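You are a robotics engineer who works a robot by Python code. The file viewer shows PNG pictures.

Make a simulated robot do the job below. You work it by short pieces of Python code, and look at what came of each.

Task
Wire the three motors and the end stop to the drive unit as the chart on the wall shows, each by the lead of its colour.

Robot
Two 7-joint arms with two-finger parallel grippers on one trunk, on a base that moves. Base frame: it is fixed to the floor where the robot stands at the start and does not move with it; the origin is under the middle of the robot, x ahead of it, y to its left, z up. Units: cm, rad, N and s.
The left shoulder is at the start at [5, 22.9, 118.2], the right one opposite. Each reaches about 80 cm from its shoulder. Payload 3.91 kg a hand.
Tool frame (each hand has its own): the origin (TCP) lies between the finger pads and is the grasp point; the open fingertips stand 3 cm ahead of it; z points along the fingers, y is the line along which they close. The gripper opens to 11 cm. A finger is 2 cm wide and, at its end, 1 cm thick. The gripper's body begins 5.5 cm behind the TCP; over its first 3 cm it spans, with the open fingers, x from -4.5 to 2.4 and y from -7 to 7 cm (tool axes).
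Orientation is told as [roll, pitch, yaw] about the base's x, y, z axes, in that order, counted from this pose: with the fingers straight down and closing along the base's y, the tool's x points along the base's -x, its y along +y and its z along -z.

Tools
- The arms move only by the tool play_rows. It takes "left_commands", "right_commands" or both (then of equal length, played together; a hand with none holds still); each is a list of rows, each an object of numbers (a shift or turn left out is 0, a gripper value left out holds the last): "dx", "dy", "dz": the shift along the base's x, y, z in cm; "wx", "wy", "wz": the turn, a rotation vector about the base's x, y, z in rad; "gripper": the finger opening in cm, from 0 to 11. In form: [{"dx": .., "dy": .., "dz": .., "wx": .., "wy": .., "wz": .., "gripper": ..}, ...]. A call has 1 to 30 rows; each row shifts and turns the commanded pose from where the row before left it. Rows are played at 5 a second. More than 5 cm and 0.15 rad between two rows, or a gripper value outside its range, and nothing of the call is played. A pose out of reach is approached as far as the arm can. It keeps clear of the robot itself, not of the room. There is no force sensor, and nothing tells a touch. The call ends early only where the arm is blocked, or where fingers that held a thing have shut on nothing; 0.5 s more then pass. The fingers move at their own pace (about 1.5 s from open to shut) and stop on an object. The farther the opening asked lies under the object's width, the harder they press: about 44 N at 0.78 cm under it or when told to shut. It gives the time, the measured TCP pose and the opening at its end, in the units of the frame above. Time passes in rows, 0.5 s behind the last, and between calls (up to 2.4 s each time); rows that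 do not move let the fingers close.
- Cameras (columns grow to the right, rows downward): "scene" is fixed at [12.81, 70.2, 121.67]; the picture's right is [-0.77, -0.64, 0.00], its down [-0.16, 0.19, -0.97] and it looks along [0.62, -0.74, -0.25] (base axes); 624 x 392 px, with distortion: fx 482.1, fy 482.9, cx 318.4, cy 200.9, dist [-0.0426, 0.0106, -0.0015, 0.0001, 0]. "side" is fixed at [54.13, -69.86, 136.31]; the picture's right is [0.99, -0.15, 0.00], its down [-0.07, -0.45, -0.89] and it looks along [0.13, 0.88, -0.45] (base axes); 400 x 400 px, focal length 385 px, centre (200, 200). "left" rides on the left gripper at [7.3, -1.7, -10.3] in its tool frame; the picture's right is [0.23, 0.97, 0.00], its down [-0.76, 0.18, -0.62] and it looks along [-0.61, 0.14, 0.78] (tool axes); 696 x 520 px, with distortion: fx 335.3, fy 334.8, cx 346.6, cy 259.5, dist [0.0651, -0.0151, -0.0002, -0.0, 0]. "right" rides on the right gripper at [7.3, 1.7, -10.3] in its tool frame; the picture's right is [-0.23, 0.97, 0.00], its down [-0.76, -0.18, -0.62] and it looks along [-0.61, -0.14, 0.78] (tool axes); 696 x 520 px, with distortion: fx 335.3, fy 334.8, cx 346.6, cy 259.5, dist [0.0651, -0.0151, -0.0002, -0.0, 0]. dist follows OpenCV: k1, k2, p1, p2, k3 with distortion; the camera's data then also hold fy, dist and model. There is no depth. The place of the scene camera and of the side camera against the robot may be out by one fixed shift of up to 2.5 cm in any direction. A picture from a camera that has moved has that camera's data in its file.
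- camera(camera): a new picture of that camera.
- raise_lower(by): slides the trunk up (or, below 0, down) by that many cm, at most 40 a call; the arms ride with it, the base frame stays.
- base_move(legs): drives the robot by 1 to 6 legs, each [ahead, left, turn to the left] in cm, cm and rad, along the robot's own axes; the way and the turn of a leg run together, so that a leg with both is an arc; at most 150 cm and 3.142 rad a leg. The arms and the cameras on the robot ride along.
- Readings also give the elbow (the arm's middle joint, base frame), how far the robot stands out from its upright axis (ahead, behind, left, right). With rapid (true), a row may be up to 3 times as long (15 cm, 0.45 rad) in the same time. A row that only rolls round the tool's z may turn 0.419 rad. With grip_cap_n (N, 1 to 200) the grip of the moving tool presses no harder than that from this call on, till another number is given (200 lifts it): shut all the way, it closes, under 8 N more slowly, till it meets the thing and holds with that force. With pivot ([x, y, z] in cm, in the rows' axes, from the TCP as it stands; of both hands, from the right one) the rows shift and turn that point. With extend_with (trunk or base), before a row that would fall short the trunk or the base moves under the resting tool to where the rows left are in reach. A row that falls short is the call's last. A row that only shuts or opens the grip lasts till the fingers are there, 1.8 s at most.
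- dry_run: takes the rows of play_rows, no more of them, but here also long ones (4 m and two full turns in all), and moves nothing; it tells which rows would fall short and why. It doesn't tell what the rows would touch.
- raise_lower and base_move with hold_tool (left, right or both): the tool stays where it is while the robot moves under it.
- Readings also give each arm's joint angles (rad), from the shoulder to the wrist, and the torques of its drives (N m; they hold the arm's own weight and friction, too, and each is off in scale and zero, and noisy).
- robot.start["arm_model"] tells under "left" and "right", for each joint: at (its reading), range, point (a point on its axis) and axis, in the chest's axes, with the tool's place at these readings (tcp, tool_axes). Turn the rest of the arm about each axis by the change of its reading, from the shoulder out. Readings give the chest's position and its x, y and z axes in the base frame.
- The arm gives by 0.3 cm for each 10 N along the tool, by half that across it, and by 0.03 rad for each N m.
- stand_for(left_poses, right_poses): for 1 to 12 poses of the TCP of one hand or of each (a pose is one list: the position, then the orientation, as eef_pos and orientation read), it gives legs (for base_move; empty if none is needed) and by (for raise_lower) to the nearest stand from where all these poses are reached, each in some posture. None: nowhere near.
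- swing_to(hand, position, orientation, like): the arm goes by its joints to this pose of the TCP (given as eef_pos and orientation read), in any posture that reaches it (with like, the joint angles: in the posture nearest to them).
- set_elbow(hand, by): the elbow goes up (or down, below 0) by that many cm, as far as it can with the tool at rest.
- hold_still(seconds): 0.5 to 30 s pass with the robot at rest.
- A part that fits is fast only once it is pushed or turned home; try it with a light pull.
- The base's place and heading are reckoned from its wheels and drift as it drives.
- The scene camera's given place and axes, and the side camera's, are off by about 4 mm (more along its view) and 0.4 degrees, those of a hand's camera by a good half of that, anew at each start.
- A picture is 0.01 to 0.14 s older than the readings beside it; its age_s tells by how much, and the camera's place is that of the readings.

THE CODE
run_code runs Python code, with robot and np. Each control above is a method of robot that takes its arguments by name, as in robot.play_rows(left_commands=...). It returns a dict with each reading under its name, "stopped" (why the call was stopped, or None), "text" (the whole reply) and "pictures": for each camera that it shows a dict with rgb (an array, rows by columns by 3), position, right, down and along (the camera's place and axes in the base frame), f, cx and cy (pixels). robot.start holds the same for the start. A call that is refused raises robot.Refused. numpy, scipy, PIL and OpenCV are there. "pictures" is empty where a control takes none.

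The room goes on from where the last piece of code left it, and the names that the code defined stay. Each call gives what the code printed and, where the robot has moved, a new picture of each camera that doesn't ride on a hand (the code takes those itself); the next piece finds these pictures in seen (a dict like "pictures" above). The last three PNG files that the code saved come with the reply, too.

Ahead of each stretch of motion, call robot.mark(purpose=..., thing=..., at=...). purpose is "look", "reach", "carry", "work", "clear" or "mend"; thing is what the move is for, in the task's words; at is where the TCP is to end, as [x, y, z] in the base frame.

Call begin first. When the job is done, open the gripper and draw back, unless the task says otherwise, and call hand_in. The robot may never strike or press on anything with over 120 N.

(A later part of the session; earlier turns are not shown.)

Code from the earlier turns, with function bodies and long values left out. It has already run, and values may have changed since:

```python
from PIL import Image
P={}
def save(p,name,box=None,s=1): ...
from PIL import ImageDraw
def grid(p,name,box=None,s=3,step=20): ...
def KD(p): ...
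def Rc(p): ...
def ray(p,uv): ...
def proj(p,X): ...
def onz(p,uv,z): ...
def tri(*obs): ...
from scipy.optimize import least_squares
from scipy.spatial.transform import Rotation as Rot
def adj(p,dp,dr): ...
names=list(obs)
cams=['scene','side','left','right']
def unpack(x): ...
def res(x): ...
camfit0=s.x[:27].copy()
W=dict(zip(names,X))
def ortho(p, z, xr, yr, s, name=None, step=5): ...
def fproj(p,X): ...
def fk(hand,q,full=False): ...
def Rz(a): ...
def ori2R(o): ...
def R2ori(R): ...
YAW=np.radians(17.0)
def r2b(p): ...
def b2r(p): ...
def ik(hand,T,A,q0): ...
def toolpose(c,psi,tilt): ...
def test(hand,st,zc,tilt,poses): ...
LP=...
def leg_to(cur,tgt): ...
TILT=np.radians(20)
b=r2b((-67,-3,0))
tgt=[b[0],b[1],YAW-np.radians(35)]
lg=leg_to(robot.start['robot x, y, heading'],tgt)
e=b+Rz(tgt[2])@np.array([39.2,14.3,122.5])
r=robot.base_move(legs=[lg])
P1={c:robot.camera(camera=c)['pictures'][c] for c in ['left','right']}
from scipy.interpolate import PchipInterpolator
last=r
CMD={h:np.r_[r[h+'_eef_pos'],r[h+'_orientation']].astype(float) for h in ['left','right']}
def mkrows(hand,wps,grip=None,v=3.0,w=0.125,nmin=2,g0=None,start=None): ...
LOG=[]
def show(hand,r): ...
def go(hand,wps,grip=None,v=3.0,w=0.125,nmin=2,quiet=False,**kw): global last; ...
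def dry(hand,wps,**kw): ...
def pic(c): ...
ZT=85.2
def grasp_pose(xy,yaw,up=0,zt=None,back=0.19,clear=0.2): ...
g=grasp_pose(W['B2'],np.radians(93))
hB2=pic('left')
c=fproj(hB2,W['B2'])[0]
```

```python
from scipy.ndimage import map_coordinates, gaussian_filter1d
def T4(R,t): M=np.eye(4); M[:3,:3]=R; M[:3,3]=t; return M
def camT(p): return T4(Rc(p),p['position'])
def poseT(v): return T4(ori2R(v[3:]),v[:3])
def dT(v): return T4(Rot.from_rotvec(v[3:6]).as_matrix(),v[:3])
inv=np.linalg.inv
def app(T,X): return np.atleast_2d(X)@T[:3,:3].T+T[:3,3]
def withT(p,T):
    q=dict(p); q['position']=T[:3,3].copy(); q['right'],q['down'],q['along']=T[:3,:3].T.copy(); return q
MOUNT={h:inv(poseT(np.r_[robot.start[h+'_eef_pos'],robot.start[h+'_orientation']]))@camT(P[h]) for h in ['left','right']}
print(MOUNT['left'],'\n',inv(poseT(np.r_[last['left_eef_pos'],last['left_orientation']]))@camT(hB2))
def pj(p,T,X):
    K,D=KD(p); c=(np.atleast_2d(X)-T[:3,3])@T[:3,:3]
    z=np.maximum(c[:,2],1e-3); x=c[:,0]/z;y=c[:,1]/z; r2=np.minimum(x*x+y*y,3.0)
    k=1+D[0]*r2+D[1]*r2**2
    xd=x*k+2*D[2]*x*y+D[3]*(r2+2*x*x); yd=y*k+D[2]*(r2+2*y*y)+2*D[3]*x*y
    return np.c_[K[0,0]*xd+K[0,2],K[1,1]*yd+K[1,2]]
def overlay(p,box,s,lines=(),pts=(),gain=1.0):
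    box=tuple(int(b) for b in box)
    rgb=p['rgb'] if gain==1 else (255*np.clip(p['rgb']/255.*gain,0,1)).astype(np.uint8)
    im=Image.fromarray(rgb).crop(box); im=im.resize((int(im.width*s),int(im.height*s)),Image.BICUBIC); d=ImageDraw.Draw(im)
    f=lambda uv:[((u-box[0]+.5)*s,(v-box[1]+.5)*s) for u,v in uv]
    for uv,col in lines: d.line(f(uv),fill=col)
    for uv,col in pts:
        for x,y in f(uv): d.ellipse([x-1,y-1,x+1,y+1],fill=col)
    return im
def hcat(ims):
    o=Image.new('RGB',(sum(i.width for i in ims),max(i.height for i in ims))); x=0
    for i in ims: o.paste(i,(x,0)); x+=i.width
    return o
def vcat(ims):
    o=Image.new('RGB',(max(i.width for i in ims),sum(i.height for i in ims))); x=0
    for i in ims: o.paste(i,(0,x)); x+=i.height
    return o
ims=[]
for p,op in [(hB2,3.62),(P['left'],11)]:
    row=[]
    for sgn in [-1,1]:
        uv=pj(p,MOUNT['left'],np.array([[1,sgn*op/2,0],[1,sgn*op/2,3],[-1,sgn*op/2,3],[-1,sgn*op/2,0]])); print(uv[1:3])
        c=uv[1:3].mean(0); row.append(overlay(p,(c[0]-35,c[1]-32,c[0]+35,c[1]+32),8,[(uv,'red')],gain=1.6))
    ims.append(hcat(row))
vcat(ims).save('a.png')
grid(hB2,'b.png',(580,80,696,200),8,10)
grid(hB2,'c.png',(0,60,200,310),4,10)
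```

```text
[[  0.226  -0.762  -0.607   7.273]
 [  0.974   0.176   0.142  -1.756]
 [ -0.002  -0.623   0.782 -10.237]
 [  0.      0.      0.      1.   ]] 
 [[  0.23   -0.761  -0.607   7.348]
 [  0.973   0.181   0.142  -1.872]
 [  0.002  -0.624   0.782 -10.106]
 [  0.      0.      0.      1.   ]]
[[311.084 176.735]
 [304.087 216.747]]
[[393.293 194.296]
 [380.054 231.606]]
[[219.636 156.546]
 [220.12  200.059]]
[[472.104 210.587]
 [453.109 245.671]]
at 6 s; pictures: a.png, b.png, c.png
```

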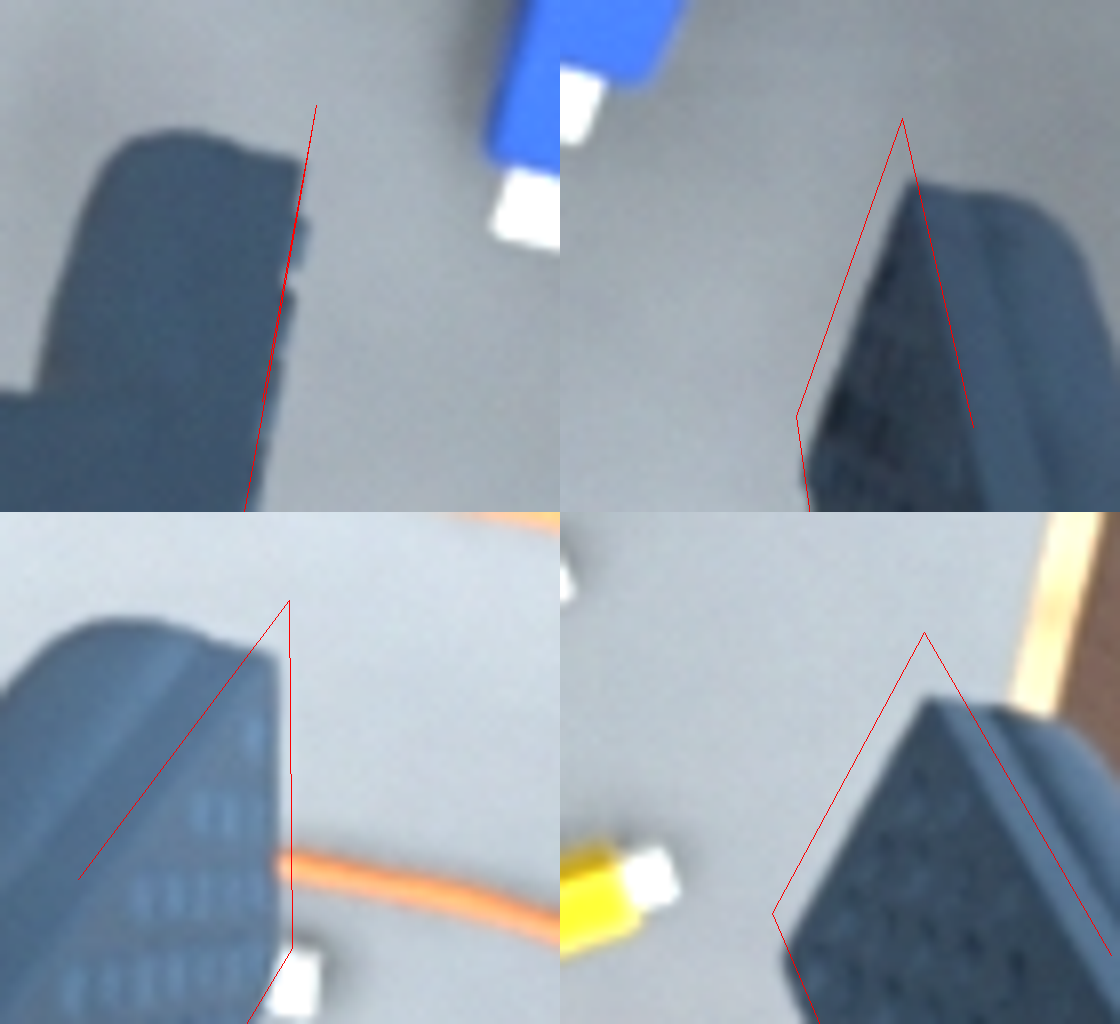

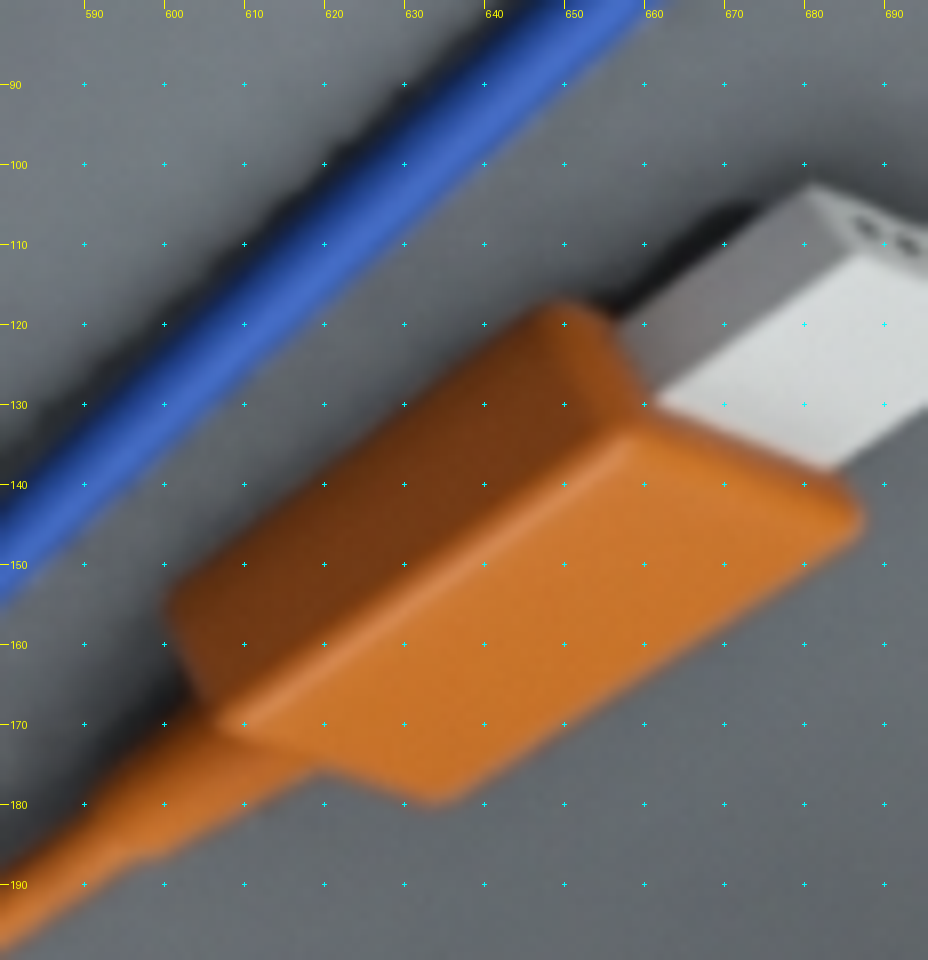

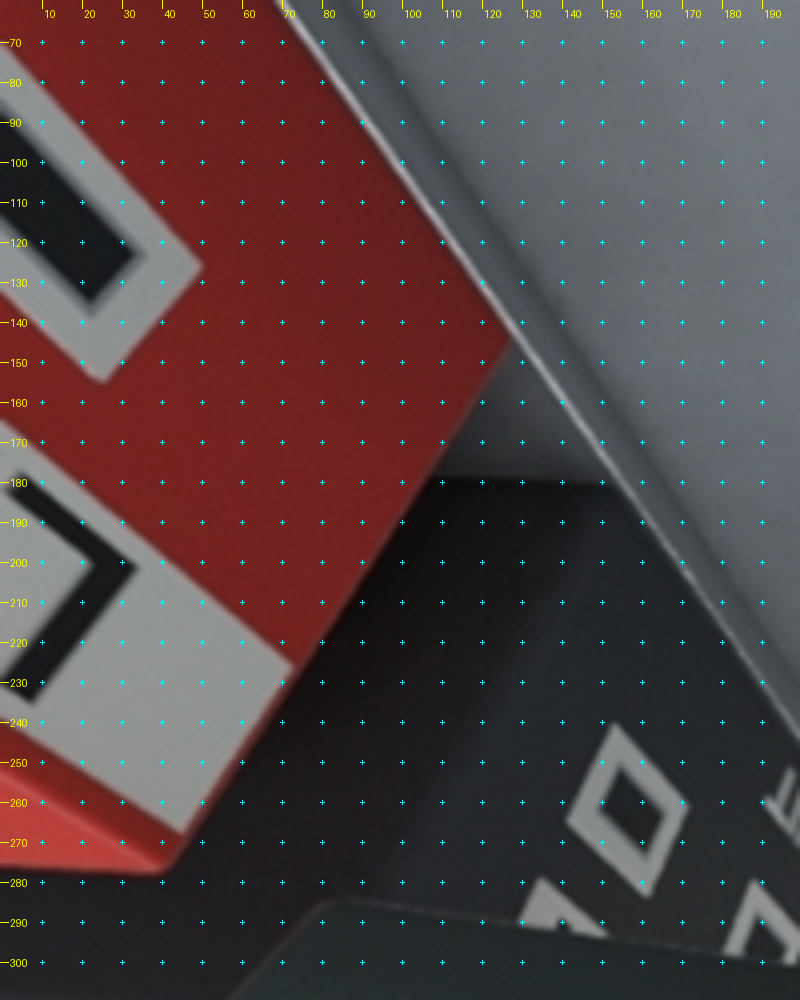

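```python
import itertools
# plug frame: origin at the centre of the body's front face, x out of the tip, z up.  port frame: origin at the mouth, x into the rig
DIM=dict(L=2.2,Wd=1.7,H=1.2,l=0.95,w=1.25,h=0.7,fw=2.4,fh=1.8,iw=1.5,ih=0.95); RR=0.1
BE=[(a,s1,s2) for a in range(3) for s1 in(-1,1) for s2 in(-1,1)]
def boxes(D): return [(np.array([-D['L']/2,0,0]),np.array([D['L'],D['Wd'],D['H']])/2),(np.array([D['l']/2,0,0]),np.array([D['l'],D['w'],D['h']])/2)]
def hit(o,X,c,h):
    d=X-o; d=np.where(abs(d)<1e-9,1e-9,d); t1=(c-h-o)/d; t2=(c+h-o)/d
    tn=np.minimum(t1,t2).max(1); tf=np.maximum(t1,t2).min(1)
    return (tn<tf)&(tn<1-0.03/np.linalg.norm(d,axis=1))&(tf>0)
def mpts(kind,U,ax,D,o):
    # kind per sample: 0 body,1 tip,2 frame,3 hole ; U unit coords ; o camera in object frame
    bx=boxes(D); Cc=np.array([bx[0][0],bx[1][0],[0,0,0],[0,0,0]])
    Hh=np.array([bx[0][1]-RR,bx[1][1],[0,D['fw']/2,D['fh']/2],[0,D['iw']/2,D['ih']/2]])
    X=Cc[kind]+U*Hh[kind]; m=kind==0
    if m.any():
        e=np.eye(3)[ax[m]]; n=np.cross(e,X[m]-o); n/=np.linalg.norm(n,axis=1)[:,None]
        n*=np.sign((n*U[m]*(1-e)).sum(1))[:,None]; X[m]+=RR*n
    return X
def samples(typ,D,o,dens):
    K=[];U=[];A=[]
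    if typ=='plug':
        for k,(c,h) in enumerate(boxes(D)):
            for a,s1,s2 in BE:
                b1,b2=[i for i in range(3) if i!=a]
                f1=s1*(o[b1]-c[b1])>h[b1]; f2=s2*(o[b2]-c[b2])>h[b2]
                if not(f1 or f2): continue
                if f1 and f2 and (k==0 or a==2): continue
                if k==1 and a!=0 and s1==-1: continue
                n=max(2,int(2*h[a]*dens))
                for t in np.linspace(-.75,.75,n):
                    u=np.zeros(3);u[a]=t;u[b1]=s1;u[b2]=s2;K.append(k);U.append(u);A.append(a)
    else:
        for k,hh in [(2,(0,D['fw'],D['fh'])),(3,(0,D['iw'],D['ih']))]:
            for a in(1,2):
                for s1 in(-1,1):
                    for t in np.linspace(-.75,.75,max(2,int(hh[a]*dens))):
                        u=np.zeros(3);u[a]=t;u[3-a]=s1;K.append(k);U.append(u);A.append(a)
    return np.array(K),np.array(U),np.array(A)
def hand_occ(Tt,op):
    return [(Tt,np.array([0,s*(op/2+.55),-1.25]),np.array([1.1,.62,4.35])) for s in(-1,1)]+[(Tt,np.array([0,s*(op/2+.8),-2.5]),np.array([1.1,.85,3.1])) for s in(-1,1)]+[(Tt,np.array([-1.05,0,-9.4]),np.array([3.6,7,4]))]
def plug_occ(T,D,m=.08): return [(T,c,h+m) for c,h in boxes(D)]+[(T,np.array([-D['L']-2,0,0]),np.array([2,.45,.45]))]
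def find_edges(p,Tc,To,typ,D,occ=(),rng=3.0,kinds=None,thr=5):
    o=app(inv(To),Tc[:3,3])[0]; ppc=p['f']/np.linalg.norm(o)
    K,U,A=samples(typ,D,o,ppc/3.0)
    X=mpts(K,U,A,D,o); ok=np.ones(len(K),bool)
    if kinds is not None: ok&=np.isin(K,kinds)
    if typ=='plug':
        bx=boxes(D); ok&=~((K==1)&hit(o,X,bx[0][0],bx[0][1]+.03)); ok&=~((K==0)&hit(o,X,bx[1][0],bx[1][1]+.1))
        ok&=~hit(o,X,np.array([-D['L']-2,0,0]),np.array([2,.48,.4]))
    Xw=app(To,X)
    for T,c,h in occ: Ti=inv(T); ok&=~hit(app(Ti,Tc[:3,3])[0],app(Ti,Xw),c,h)
    ok&=((Xw-Tc[:3,3])@Tc[:3,2])>3
    uv=pj(p,Tc,Xw); t=pj(p,Tc,app(To,X+.02*np.eye(3)[A]))-uv; t/=np.linalg.norm(t,axis=1)[:,None]+1e-9; n=np.c_[-t[:,1],t[:,0]]
    Hh,Ww=p['rgb'].shape[:2]; ok&=(uv[:,0]>5)&(uv[:,0]<Ww-6)&(uv[:,1]>5)&(uv[:,1]<Hh-6)
    if ok.sum()<3: return None
    K,U,A,uv,n=K[ok],U[ok],A[ok],uv[ok],n[ok]
    ss=np.arange(-rng-1.5,rng+1.51,.1); G=uv[:,None]+ss[None,:,None]*n[:,None]
    if 'flt' not in p:
        from scipy.ndimage import spline_filter
        p['flt']=[spline_filter(p['rgb'][...,c].astype(np.float32),output=np.float32) for c in range(3)]
    pr=np.stack([map_coordinates(p['flt'][c],[G[...,1],G[...,0]],order=3,prefilter=False,mode='nearest') for c in range(3)],-1)
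    g=gaussian_filter1d(pr,6,axis=1,order=1)*10
    gl=g.mean(-1); gc=np.linalg.norm(g-gl[...,None],axis=-1)
    mag=np.where((K==0)[:,None],gc,abs(gl))
    mag[:,abs(ss)>rng]=0; j=mag.argmax(1); mx=mag.max(1); ok=(mx>thr)&(abs(ss[j])<rng-.15)
    if ok.sum()<3: return None
    return dict(K=K[ok],U=U[ok],A=A[ok],n=n[ok],m=(uv+ss[j][:,None]*n)[ok])
def eres(p,Tc,To,D,E):
    o=(Tc[:3,3]-To[:3,3])@To[:3,:3]
    return ((pj(p,Tc,app(To,mpts(E['K'],E['U'],E['A'],D,o)))-E['m'])*E['n']).sum(1)
def wire(p,Tc,To,typ,D,col='red'):
    out=[]
    if typ=='plug':
        o=app(inv(To),Tc[:3,3])[0]
        for c,h in boxes(D):
            for a,s1,s2 in BE:
                b1,b2=[i for i in range(3) if i!=a]
                if not(s1*(o[b1]-c[b1])>h[b1] or s2*(o[b2]-c[b2])>h[b2]): continue
                u=np.zeros((2,3));u[:,a]=[-1,1];u[:,b1]=s1;u[:,b2]=s2; out.append((pj(p,Tc,app(To,c+u*h)),col))
    else:
        for a,b in[(D['fw'],D['fh']),(D['iw'],D['ih'])]:
            out.append((pj(p,Tc,app(To,np.array([[0,1,1],[0,-1,1],[0,-1,-1],[0,1,-1],[0,1,1]])*[0,a/2,b/2])),col))
    return out
for h,sg in [('left',-1),('right',1)]:
    al=np.array([-.607,-sg*.142,.782]); rt=np.array([-sg*.228,.9737,0]); al/=np.linalg.norm(al); rt-=al*(rt@al); rt/=np.linalg.norm(rt)
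    MOUNT[h]=T4(np.c_[rt,np.cross(al,rt),al],[7.3,sg*1.72,-10.28])
PL=['O1','O2','G1','G2','B1','B2','Y1','Y2']; PO=names[8:]
par={};sig={};pri={}
def addp(k,v,s,p0=None): par[k]=np.array(v,float); sig[k]=np.ones(len(par[k]))*s; pri[k]=par[k].copy() if p0 is None else np.array(p0,float)
for n,y in zip(PL,[-91,-92,-143,-141,90,93,128,128]): addp(n,[W[n][0],W[n][1],np.radians(y)],[1,1,.1])
addp('zt',[85.2],1); addp('dim',list(DIM.values()),.2); addp('rig',[78.33,11.98,89.77,YAW],[1,1,1,.05]); addp('pv',[2.3,16.53,27.23],.3)
for h in ['left','right']: addp('he_'+h,np.zeros(6),[.2,.2,.25,.004,.004,.004])
for i,c in enumerate(['scene','side']): addp('c_'+c,camfit0[3+6*i:9+6*i]+np.r_[camfit0[:3],0,0,0],[.4,.4,.4,.007,.007,.007],np.r_[camfit0[:3],0,0,0])
addp('st0',np.zeros(3),[.3,.3,.004])
addp('fin',[1,-1,3,0.03],[.07,.07,.1,.05])
VIEWS={}
def addview(k,p,cam,stand,op=11):
    VIEWS[k]=dict(p=p,cam=cam,stand=stand,op=op)
    if cam in CMD: addp('n_'+k,np.zeros(6),[.06,.06,.06,.0015,.0015,.0015])
for c in cams: addview('0'+c,P[c],c,'st0')
for c in ['left','right']: addview('1'+c,P1[c],c,None)
addview('hB2',hB2,'left',None,3.62)
def stT(Q,st):
    if st is None: return np.eye(4)
    v=Q[st]; return T4(Rz(v[2]),np.r_[v[:2],0]+np.array([70,5,0])-Rz(v[2])@[70,5,0])
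def viewT(Q,k):
    V=VIEWS[k]; T=V.setdefault('T',None)
    if T is None: T=V['T']=camT(V['p'])
    if V['cam'] in CMD: return stT(Q,V['stand'])@T@dT(Q['n_'+k]+Q['he_'+V['cam']])
    v=Q['c_'+V['cam']]; return T4(Rot.from_rotvec(v[3:]).as_matrix()@T[:3,:3],T[:3,3]+v[:3])
def mount(Q,h): return MOUNT[h]@dT(Q['he_'+h])
def dims(Q): return dict(zip(DIM,Q['dim']))
def objT(Q,n):
    if n in PO:
        a,b,c=Q['pv']; v=dict(zip(PO,[c,b,3*a,a,-a,-3*a,-b,-c]))[n]; g=Q['rig']
        return T4(Rz(g[3]),g[:3]+Rz(g[3])@[0,v,0])
    g=Q[n]; return T4(Rz(g[2]),[g[0],g[1],Q['zt'][0]+Q['dim'][2]/2])
FP=[('left',3.62,-1,0,(309.4,183.6)),('left',3.62,1,0,(394.2,201.9)),('left',3.62,1,1,(380.6,238.7)),('left',11,-1,0,(218.2,163.3)),('left',11,1,0,(472.7,218.3)),('left',11,1,1,(454.2,251.8))]
EOBS={}
def typ(n): return 'port' if n in PO else 'plug'
def detect(pairs,rng):
    D=dims(par)
    for k,n in pairs:
        V=VIEWS[k]; Tc=viewT(par,k); occ=list(V.get('occ',[]))
        if V['cam'] in CMD: occ+=hand_occ(Tc@inv(mount(par,V['cam'])),V['op'])
        To=objT(par,n); ppc=V['p']['f']/np.linalg.norm(To[:3,3]-Tc[:3,3])
        E=find_edges(V['p'],Tc,To,typ(n),D,occ,min(rng,max(1.2,ppc*.25)),kinds=None if ppc>12 else [0,1,2])
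        if E is not None: EOBS[k,n]=E
        else: EOBS.pop((k,n),None)
def solve(free=None,pairs=None):
    free=list(par) if free is None else free; pairs=list(EOBS) if pairs is None else [x for x in pairs if x in EOBS]
    idx=np.cumsum([0]+[len(par[k]) for k in free])
    def f(x):
        Q=dict(par); Q.update({k:x[idx[i]:idx[i+1]] for i,k in enumerate(free)}); D=dims(Q)
        r=[(Q[k]-pri[k])/sig[k] for k in free]; VT={};OT={}
        for k,n in pairs:
            if k not in VT: VT[k]=viewT(Q,k)
            if n not in OT: OT[n]=objT(Q,n)
            e=eres(VIEWS[k]['p'],VT[k],OT[n],D,EOBS[k,n])/.55; r.append(e/(1+(e/1.5)**2)**.25)
        fn=Q['fin']
        for h,op,sg,i,uv in FP: r.append((pj(P[h],mount(Q,h),[fn[i],sg*(op/2+fn[3]),fn[2]])[0]-uv)/.4)
        return np.concatenate(r)
    s=least_squares(f,np.concatenate([par[k] for k in free]),x_scale=np.concatenate([sig[k] for k in free]),max_nfev=8)
    sd=np.sqrt(np.diag(inv(s.jac.T@s.jac)))
    for i,k in enumerate(free): par[k]=s.x[idx[i]:idx[i+1]]; SD_[k]=sd[idx[i]:idx[i+1]]
    return 2*s.cost/len(s.fun)
SD_={}
import time; t0=time.time()
solve(['he_left','fin'])
allp=[(k,n) for k in VIEWS for n in PL+PO]
for rng in [5,3,2]:
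    detect(allp,rng); print(solve(),time.time()-t0)
for k in par: print(k,par[k],SD_[k])
def viz(k,ns,s=7,half=45):
    ims=[];Tc=viewT(par,k);p=VIEWS[k]['p']
    for n in ns:
        To=objT(par,n); c=pj(p,Tc,app(To,[-.7 if typ(n)=='plug' else 0,0,0]))[0]
        ims.append(overlay(p,(c[0]-half,c[1]-half,c[0]+half,c[1]+half),s,wire(p,Tc,To,typ(n),dims(par)),[(EOBS[k,n]['m'],'cyan')] if (k,n) in EOBS else []))
    return hcat(ims)
vcat([viz('hB2',['B2','B1']),viz('hB2',['O2','P4'])]).save('a.png')
```

```text
0.704868973037691 5.267859935760498
0.6431788024045297 10.414501667022705
0.5414080568792058 15.726301670074463
O1 [50.881 -7.148 -1.615] [0.058 0.089 0.017]
O2 [58.869 -7.534 -1.635] [0.055 0.086 0.011]
G1 [ 53.618 -17.954  -2.495] [0.081 0.074 0.014]
G2 [ 58.803 -24.022  -2.486] [0.084 0.078 0.016]
B1 [61.439 -1.915  1.55 ] [0.054 0.091 0.015]
B2 [70.742 -1.716  1.628] [0.056 0.093 0.009]
Y1 [54.738 29.473  2.286] [0.091 0.103 0.019]
Y2 [61.094 34.429  2.297] [0.098 0.11  0.024]
zt [85.138] [0.106]
dim [2.385 1.594 1.199 0.635 1.563 0.879 2.378 1.912 1.803 1.23 ] [0.07  0.013 0.019 0.068 0.014 0.021 0.024 0.021 0.032 0.02 ]
rig [78.239 12.096 89.733  0.298] [0.068 0.075 0.105 0.002]
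pv [ 2.305 16.576 27.279] [0.009 0.035 0.055]
he_left [-0.059 -0.228 -0.038  0.001  0.003 -0.001] [0.029 0.067 0.072 0.001 0.002 0.001]
he_right [-0.02  -0.024  0.269  0.001 -0.002  0.   ] [0.13  0.134 0.114 0.002 0.003 0.002]
c_scene [-1.02   0.04  -1.548  0.01  -0.006 -0.001] [0.195 0.177 0.17  0.001 0.002 0.002]
c_side [-1.282 -0.057 -1.046 -0.006 -0.004 -0.006] [0.191 0.144 0.171 0.001 0.002 0.002]
st0 [-0.175  0.074  0.001] [0.095 0.103 0.002]
fin [ 0.989 -0.992  2.895  0.059] [0.042 0.043 0.082 0.014]
n_0left [-0.008  0.025 -0.099 -0.001  0.     0.001] [0.056 0.055 0.052 0.001 0.001 0.001]
n_0right [ 0.027  0.02   0.017 -0.001  0.     0.   ] [0.056 0.056 0.057 0.001 0.001 0.001]
n_1left [ 0.057 -0.008  0.134  0.     0.    -0.002] [0.052 0.052 0.049 0.001 0.001 0.001]
n_1right [-0.029 -0.022 -0.002  0.001 -0.    -0.   ] [0.056 0.056 0.057 0.001 0.001 0.001]
n_hB2 [ 0.032  0.003 -0.053  0.     0.001  0.002] [0.054 0.055 0.051 0.001 0.001 0.001]
at 6 s; pictures: a.png
```

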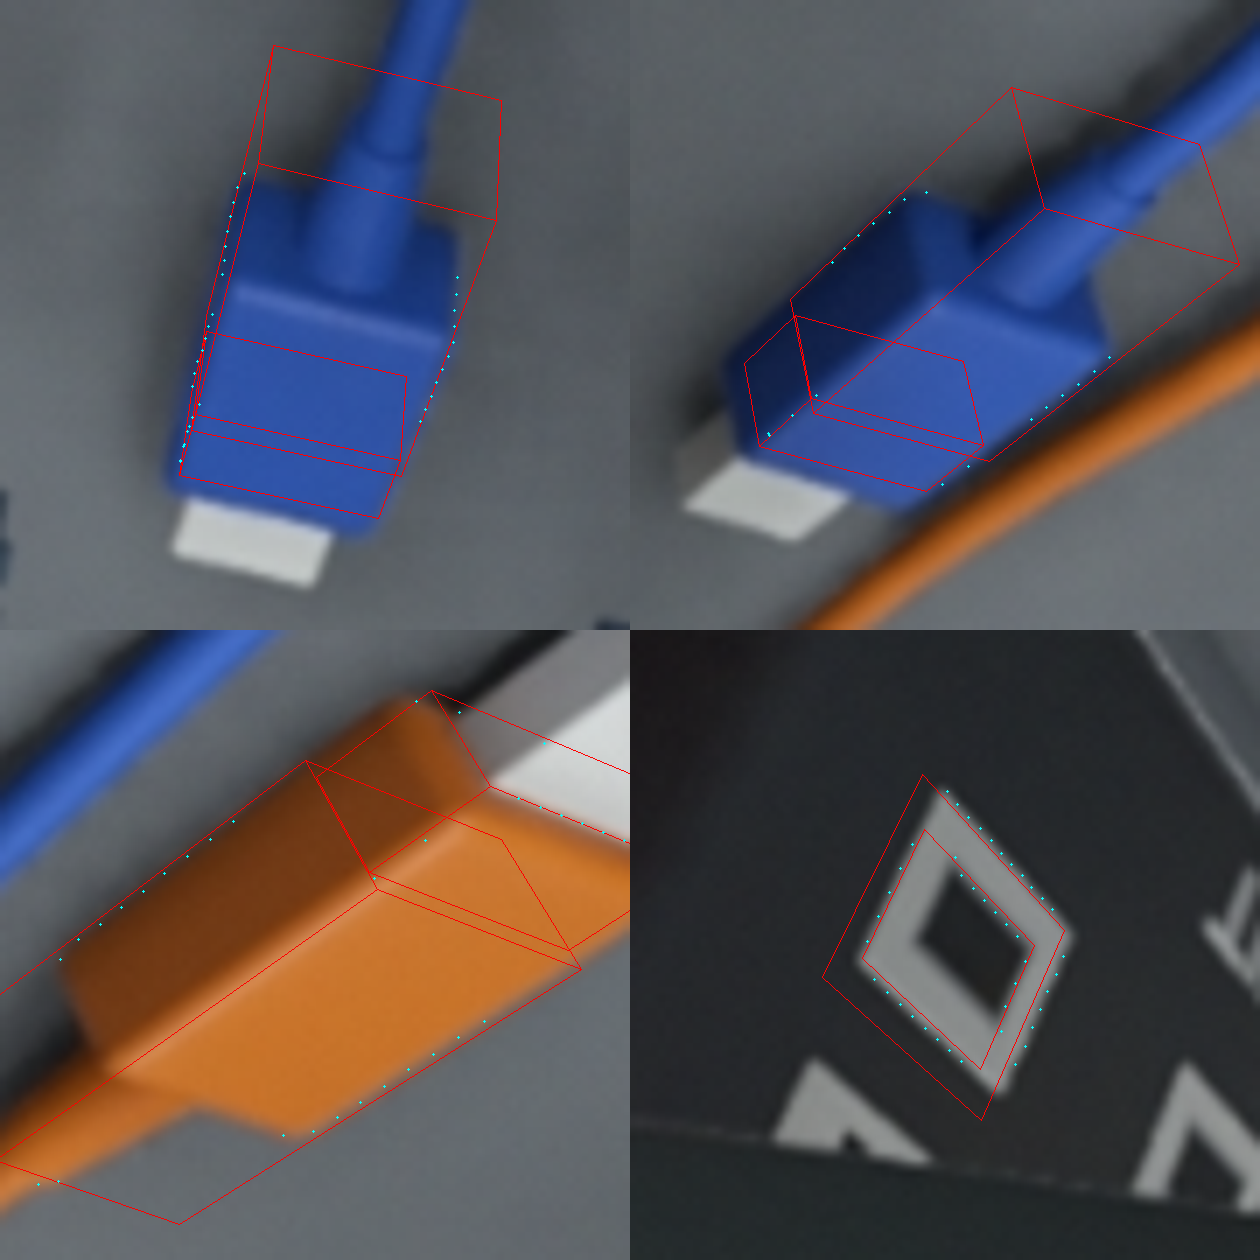

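```python
def find_edges(p,Tc,To,typ,D,occ=(),rng=3.0,kinds=None,thr=5):
    o=app(inv(To),Tc[:3,3])[0]; ppc=p['f']/np.linalg.norm(o)
    K,U,A=samples(typ,D,o,ppc/3.0)
    X=mpts(K,U,A,D,o); ok=np.ones(len(K),bool)
    if kinds is not None: ok&=np.isin(K,kinds)
    if typ=='plug':
        bx=boxes(D); ok&=~((K==1)&hit(o,X,bx[0][0],bx[0][1]+.03)); ok&=~((K==0)&hit(o,X,bx[1][0],bx[1][1]+.1))
        ok&=~hit(o,X,np.array([-D['L']-2,0,0]),np.array([2,.48,.4]))
    Xw=app(To,X)
    for T,c,h in occ: Ti=inv(T); ok&=~hit(app(Ti,Tc[:3,3])[0],app(Ti,Xw),c,h)
    ok&=((Xw-Tc[:3,3])@Tc[:3,2])>3
    uv=pj(p,Tc,Xw); t=pj(p,Tc,app(To,X+.02*np.eye(3)[A]))-uv; t/=np.linalg.norm(t,axis=1)[:,None]+1e-9; n=np.c_[-t[:,1],t[:,0]]
    cen=pj(p,Tc,app(To,np.array([[-D['L']/2,0,0],[D['l']/2,0,D['h']/2],[0,0,0],[0,0,0]])))[K]
    n*=np.sign(((uv-cen)*n).sum(1))[:,None]
    Hh,Ww=p['rgb'].shape[:2]; ok&=(uv[:,0]>5)&(uv[:,0]<Ww-6)&(uv[:,1]>5)&(uv[:,1]<Hh-6)
    ok&=~((K==1)&~((U[:,2]==1)&(A!=2)))
    if ok.sum()<3: return None
    K,U,A,uv,n=K[ok],U[ok],A[ok],uv[ok],n[ok]
    ss=np.arange(-rng-1.5,rng+1.51,.1); G=uv[:,None]+ss[None,:,None]*n[:,None]
    if 'flt' not in p:
        from scipy.ndimage import spline_filter
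        p['flt']=[spline_filter(p['rgb'][...,c].astype(np.float32),output=np.float32) for c in range(3)]
    pr=np.stack([map_coordinates(p['flt'][c],[G[...,1],G[...,0]],order=3,prefilter=False,mode='nearest') for c in range(3)],-1)
    lum=pr.mean(-1); ch=np.linalg.norm(pr-lum[...,None],axis=-1)
    sgl=np.where((K==0)[:,None],ch,lum)*np.where(K==3,1,-1)[:,None]
    mag=gaussian_filter1d(sgl,6,axis=1,order=1)*10
    mag[:,abs(ss)>rng]=0; j=mag.argmax(1); mx=mag.max(1); ok=(mx>thr)&(abs(ss[j])<rng-.15)
    if ok.sum()<3: return None
    return dict(K=K[ok],U=U[ok],A=A[ok],n=n[ok],m=(uv+ss[j][:,None]*n)[ok])
for k in par: par[k]=pri[k].copy()
for i,c in enumerate(['scene','side']): par['c_'+c]=camfit0[3+6*i:9+6*i]+np.r_[camfit0[:3],0,0,0]
for n in PL:
    y=pri[n][2]; addp(n,[W[n][0]+1.1*np.cos(y),W[n][1]+1.1*np.sin(y),y],[1,1,.1])
par['dim'][6:]=[2.3,1.7,1.4,.85]
def detect(pairs,rng):
    D=dims(par)
    for k,n in pairs:
        V=VIEWS[k]; Tc=viewT(par,k); occ=list(V.get('occ',[]))
        if V['cam'] in CMD: occ+=hand_occ(Tc@inv(mount(par,V['cam'])),V['op'])
        To=objT(par,n); ppc=V['p']['f']/np.linalg.norm(To[:3,3]-Tc[:3,3])
        E=find_edges(V['p'],Tc,To,typ(n),D,occ,min(rng,max(1.5,ppc*.4)),kinds=None if ppc>12 else [0,1,2])
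        if E is not None: EOBS[k,n]=E
        else: EOBS.pop((k,n),None)
EOBS.clear(); solve(['he_left','fin'])
for rng in [8,5,3,2]:
    detect(allp,rng); print(solve())
for k in par: print(k,par[k],SD_[k])
vcat([viz('hB2',['B2','B1']),viz('hB2',['O2','P4'])]).save('a.png')
vcat([viz('0scene',['Y1','Y2','ELBOW','P2'],12,14),viz('0side',['G2','O1','SHOULDER','P4'],12,14),viz('1left',['B1','B2','P1','STOP'],8,21),viz('0left',['O1','Y1','P1','ELBOW'],8,21)]).save('b.png')
```

```text
0.4201229425383325
0.2678283916812068
0.24683146417652788
0.24216959654390058
O1 [50.849 -7.714 -1.627] [0.056 0.056 0.012]
O2 [58.834 -8.113 -1.638] [0.053 0.053 0.008]
G1 [ 53.073 -18.321  -2.495] [0.059 0.059 0.01 ]
G2 [ 58.238 -24.415  -2.493] [0.062 0.064 0.01 ]
B1 [61.534 -1.183  1.519] [0.052 0.054 0.009]
B2 [70.726 -0.999  1.599] [0.054 0.057 0.006]
Y1 [54.326 29.966  2.248] [0.078 0.089 0.016]
Y2 [60.591 34.922  2.252] [0.085 0.096 0.019]
zt [85.111] [0.105]
dim [2.136 1.622 1.169 0.97  1.202 0.468 2.296 1.683 1.378 0.724] [0.011 0.009 0.013 0.011 0.013 0.02  0.016 0.011 0.021 0.013]
rig [78.135 12.143 89.548  0.296] [0.066 0.072 0.103 0.002]
pv [ 2.297 16.514 27.203] [0.007 0.032 0.054]
he_left [-0.086 -0.181 -0.076  0.003  0.004 -0.001] [0.027 0.065 0.071 0.001 0.002 0.001]
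he_right [ 0.128 -0.087  0.282  0.001 -0.003  0.   ] [0.111 0.128 0.109 0.002 0.002 0.002]
c_scene [-0.715  0.004 -1.521  0.009 -0.001 -0.002] [0.182 0.172 0.154 0.001 0.002 0.002]
c_side [-0.893  0.169 -1.56  -0.002  0.001 -0.004] [0.161 0.135 0.153 0.001 0.002 0.002]
st0 [-0.12   0.056  0.   ] [0.092 0.099 0.002]
fin [ 0.996 -0.983  2.86   0.063] [0.041 0.043 0.082 0.014]
n_0left [ 0.006  0.016 -0.039  0.    -0.    -0.   ] [0.056 0.054 0.051 0.001 0.001 0.001]
n_0right [ 0.001  0.018 -0.009 -0.     0.     0.   ] [0.056 0.056 0.056 0.001 0.001 0.001]
n_1left [ 0.018  0.048  0.013 -0.002  0.001 -0.   ] [0.051 0.051 0.048 0.001 0.001 0.001]
n_1right [ 0.01  -0.026  0.026  0.    -0.    -0.   ] [0.055 0.055 0.056 0.001 0.001 0.001]
n_hB2 [ 0.054 -0.041 -0.012  0.002  0.001  0.   ] [0.052 0.054 0.051 0.001 0.001 0.001]
at 6 s; pictures: a.png, b.png
```

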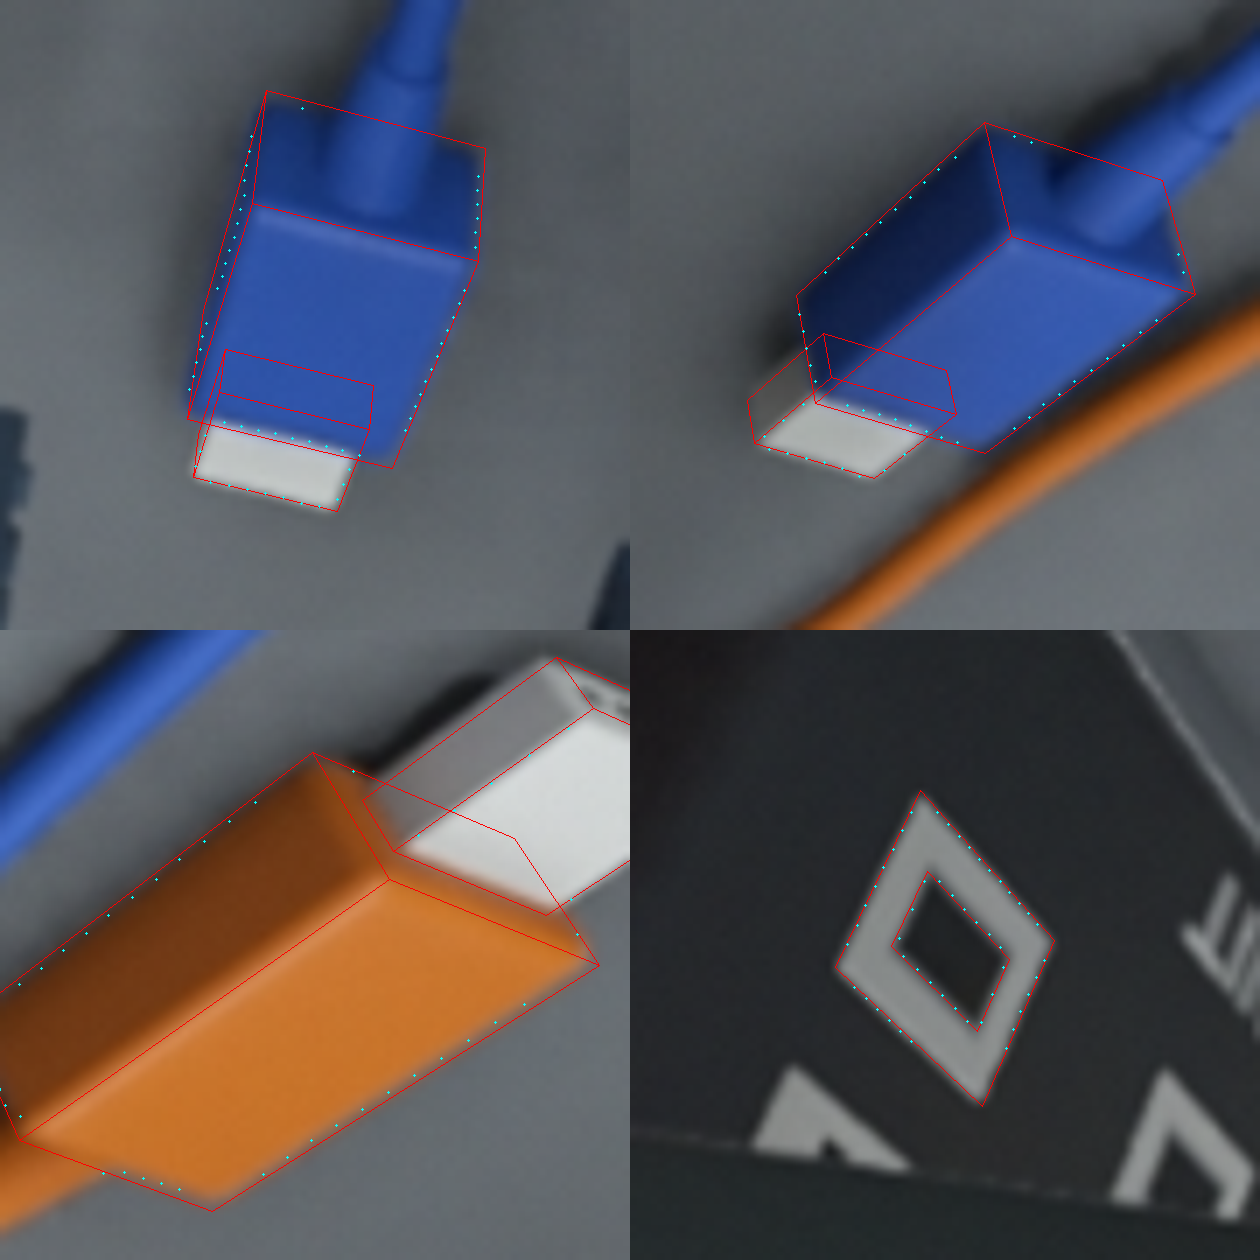

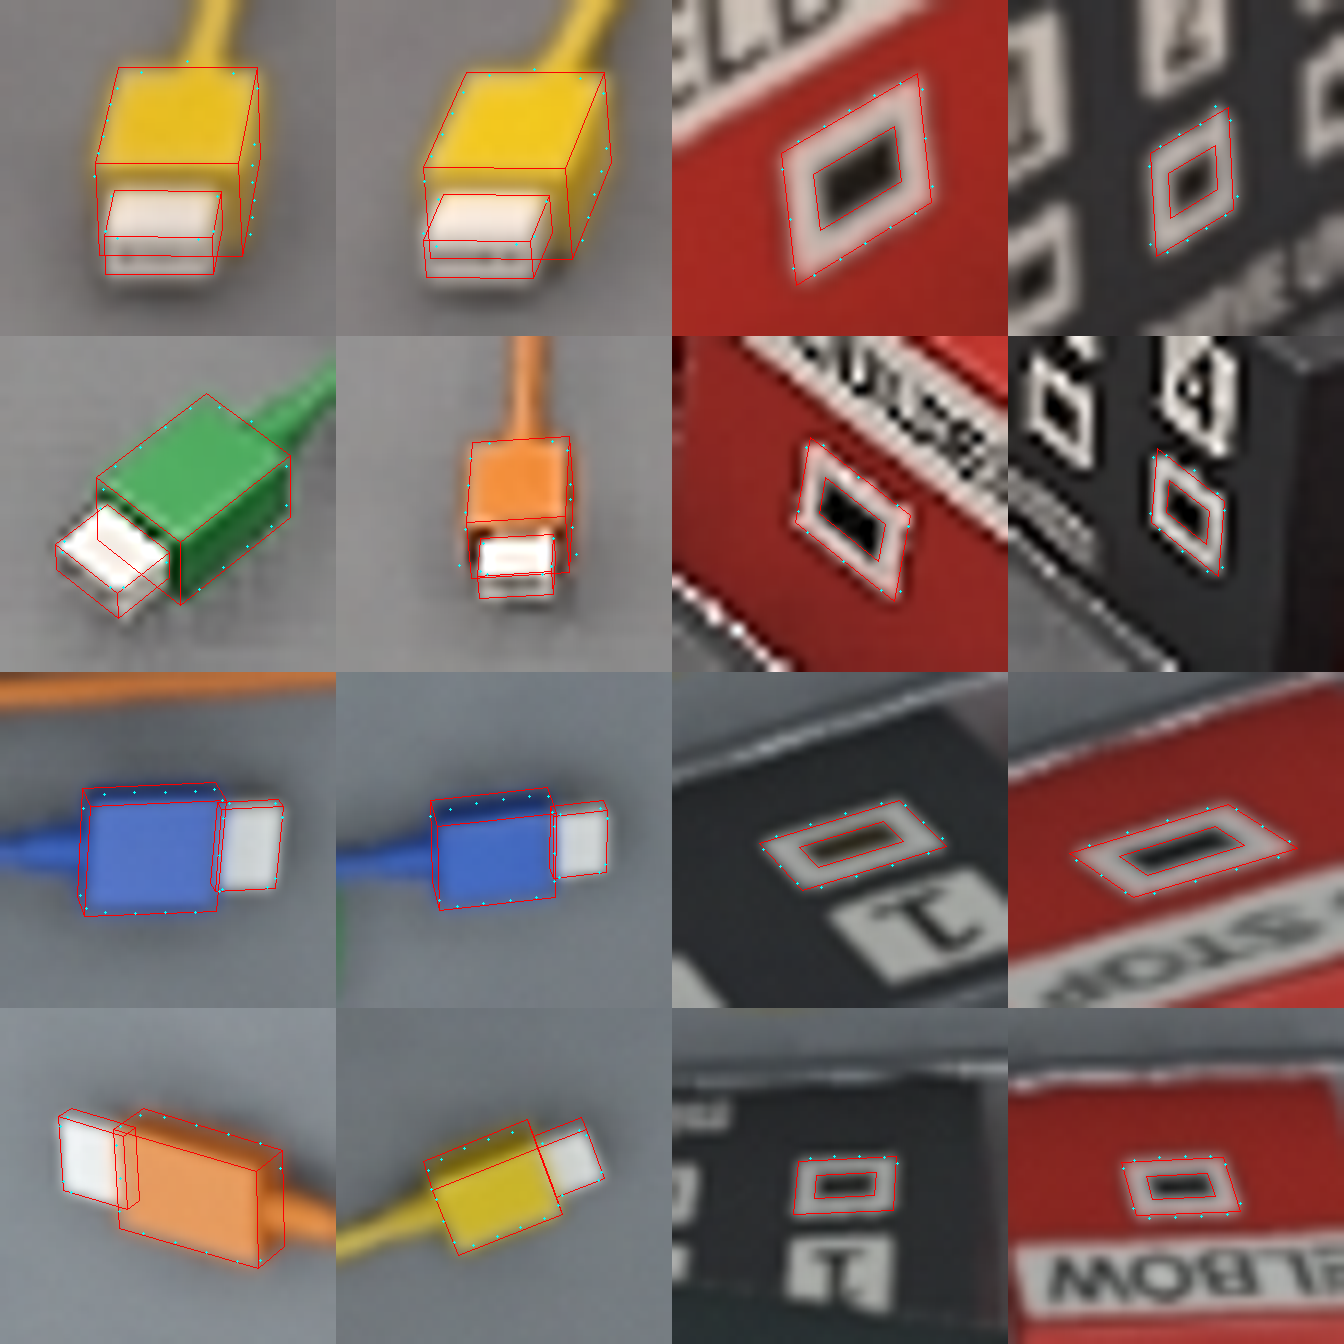

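```python
def T2pose(T,near=0):
    o=R2ori(T[:3,:3]); o[2]=near+(o[2]-near+np.pi)%(2*np.pi)-np.pi; return np.r_[T[:3,3],o]
def tool_est(k): h=VIEWS[k]['cam']; return T2pose(viewT(par,k)@inv(mount(par,h)),CMD[h][5])
ZT=par['zt'][0]
def gp(n,up=0,turn=0): return grasp_pose(par[n][:2],par[n][2]+turn,up,back=1.3,clear=0.15)
te=tool_est('hB2'); print(te,te-CMD['left'])
# re-base my record of the commanded pose on the measured one
CMD['left'][:3]=(2*te[:3]+np.array(last['left_eef_pos']))/3
print(gp('B2'))
go('left',[gp('B2')],v=1.5)
def grip(hand,g):
    global last
    last=robot.play_rows(**{hand+'_commands':[{'gripper':g}]}); show(hand,last)
gB2a=pic('left'); addview('gB2a',gB2a,'left',None,3.6)
pp=[('gB2a',n) for n in PL+PO]
for rng in [5,2]: detect(pp,rng); solve(['n_gB2a'],pp)
te=tool_est('gB2a'); print('tool-goal',te-gp('B2'))
viz('gB2a',['B2'],6,75).save('a.png')
if np.abs((te-gp('B2'))[:3]).max()<0.2:
    grip('left',0)
    gB2=pic('left'); grid(gB2,'b.png',(280,130,420,270),8,10)
```

```text
[70.946 -3.584 92.01  -0.006 -0.35   1.624] [-0.031 -0.193 -0.051 -0.006 -0.001  0.001]
[70.791 -3.324 88.422  0.    -0.349  1.599]
t 6.9 stopped None pose [71.01  -3.12  88.56  -0.002 -0.352  1.607] meas-cmd [ 0.219  0.204  0.138 -0.002 -0.003  0.008] open 3.62
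  q [1.581, 0.538, -1.977, 1.388, -1.616, 1.504, -0.358] tau [13.56, -0.42, 5.15, -0.11, -0.28, 0.29, -0.08] elbow [57.81, 15.06, 117.75] chest [15.33, -10.21, 118.12]
tool-goal [ 0.206  0.134  0.079 -0.002 -0.003  0.006]
at 7 s; pictures: scene, side, a.png
```

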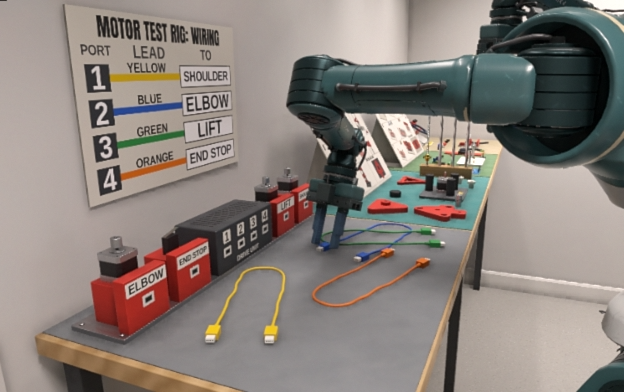

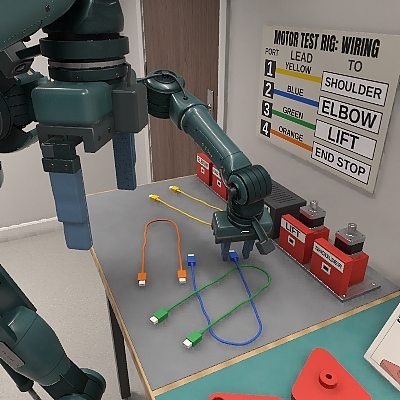

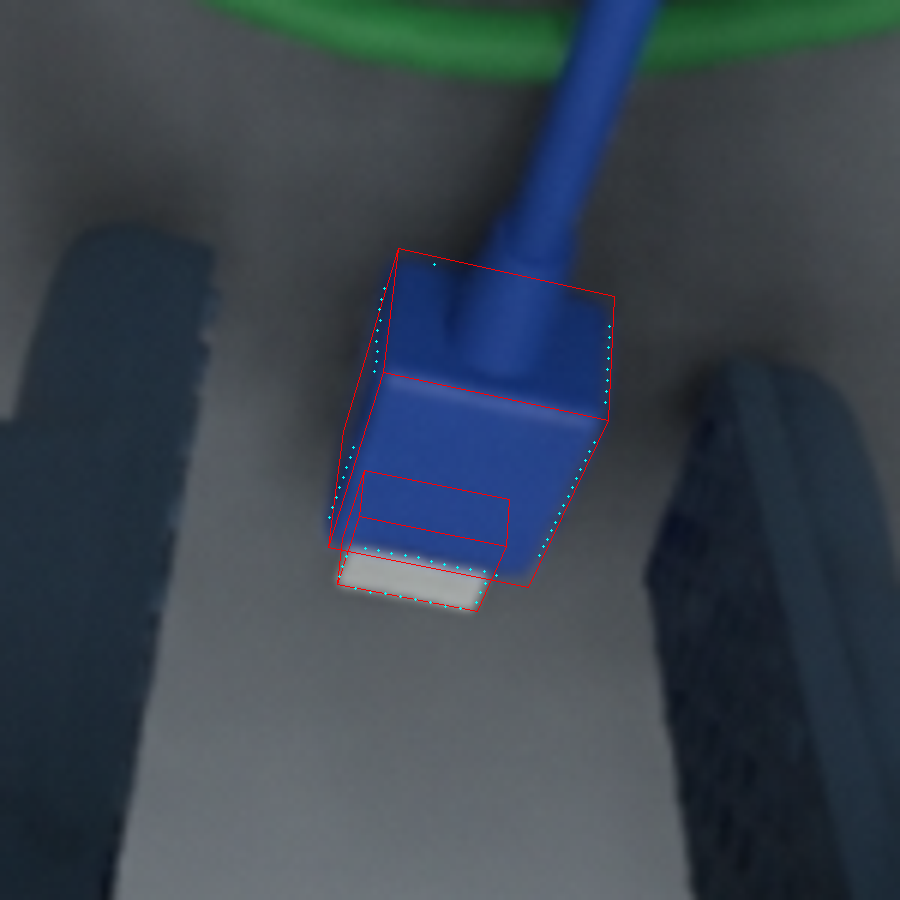

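```python
def close_with(hand,d):
    global last
    rows=[dict(dx=float(d[0]),dy=float(d[1]),dz=float(d[2]),gripper=2.6),dict(gripper=0)] if np.linalg.norm(d)>0 else [dict(gripper=0)]
    last=robot.play_rows(**{hand+'_commands':rows}); CMD[hand][:3]+=d; show(hand,last)
close_with('left',np.array([-.15,-.12,-.08]))
gB2=pic('left'); addview('gB2',gB2,'left',None,last['left_opening'])
pp=[('gB2',n) for n in PL+PO if n!='B2']
for rng in [5,2]: detect(pp,rng); solve(['n_gB2'],pp)
print('tool-goal',tool_est('gB2')-gp('B2'))
viz('gB2',['B2'],8,60).save('a.png'); save(gB2,'b.png',s=1.5)
```

```text
t 8.4 stopped None pose [70.56  -3.2   88.52  -0.002 -0.352  1.605] meas-cmd [-0.081  0.244  0.178 -0.002 -0.003  0.006] open 1.58
  q [1.599, 0.532, -2.004, 1.401, -1.6, 1.491, -0.346] tau [13.16, -0.44, 5.32, -0.31, -0.13, 0.38, -0.11] elbow [57.99, 14.37, 117.99] chest [15.27, -10.13, 118.11]
tool-goal [-0.102  0.06  -0.117 -0.004 -0.003  0.006]
at 8 s; pictures: scene, side, a.png, b.png
```

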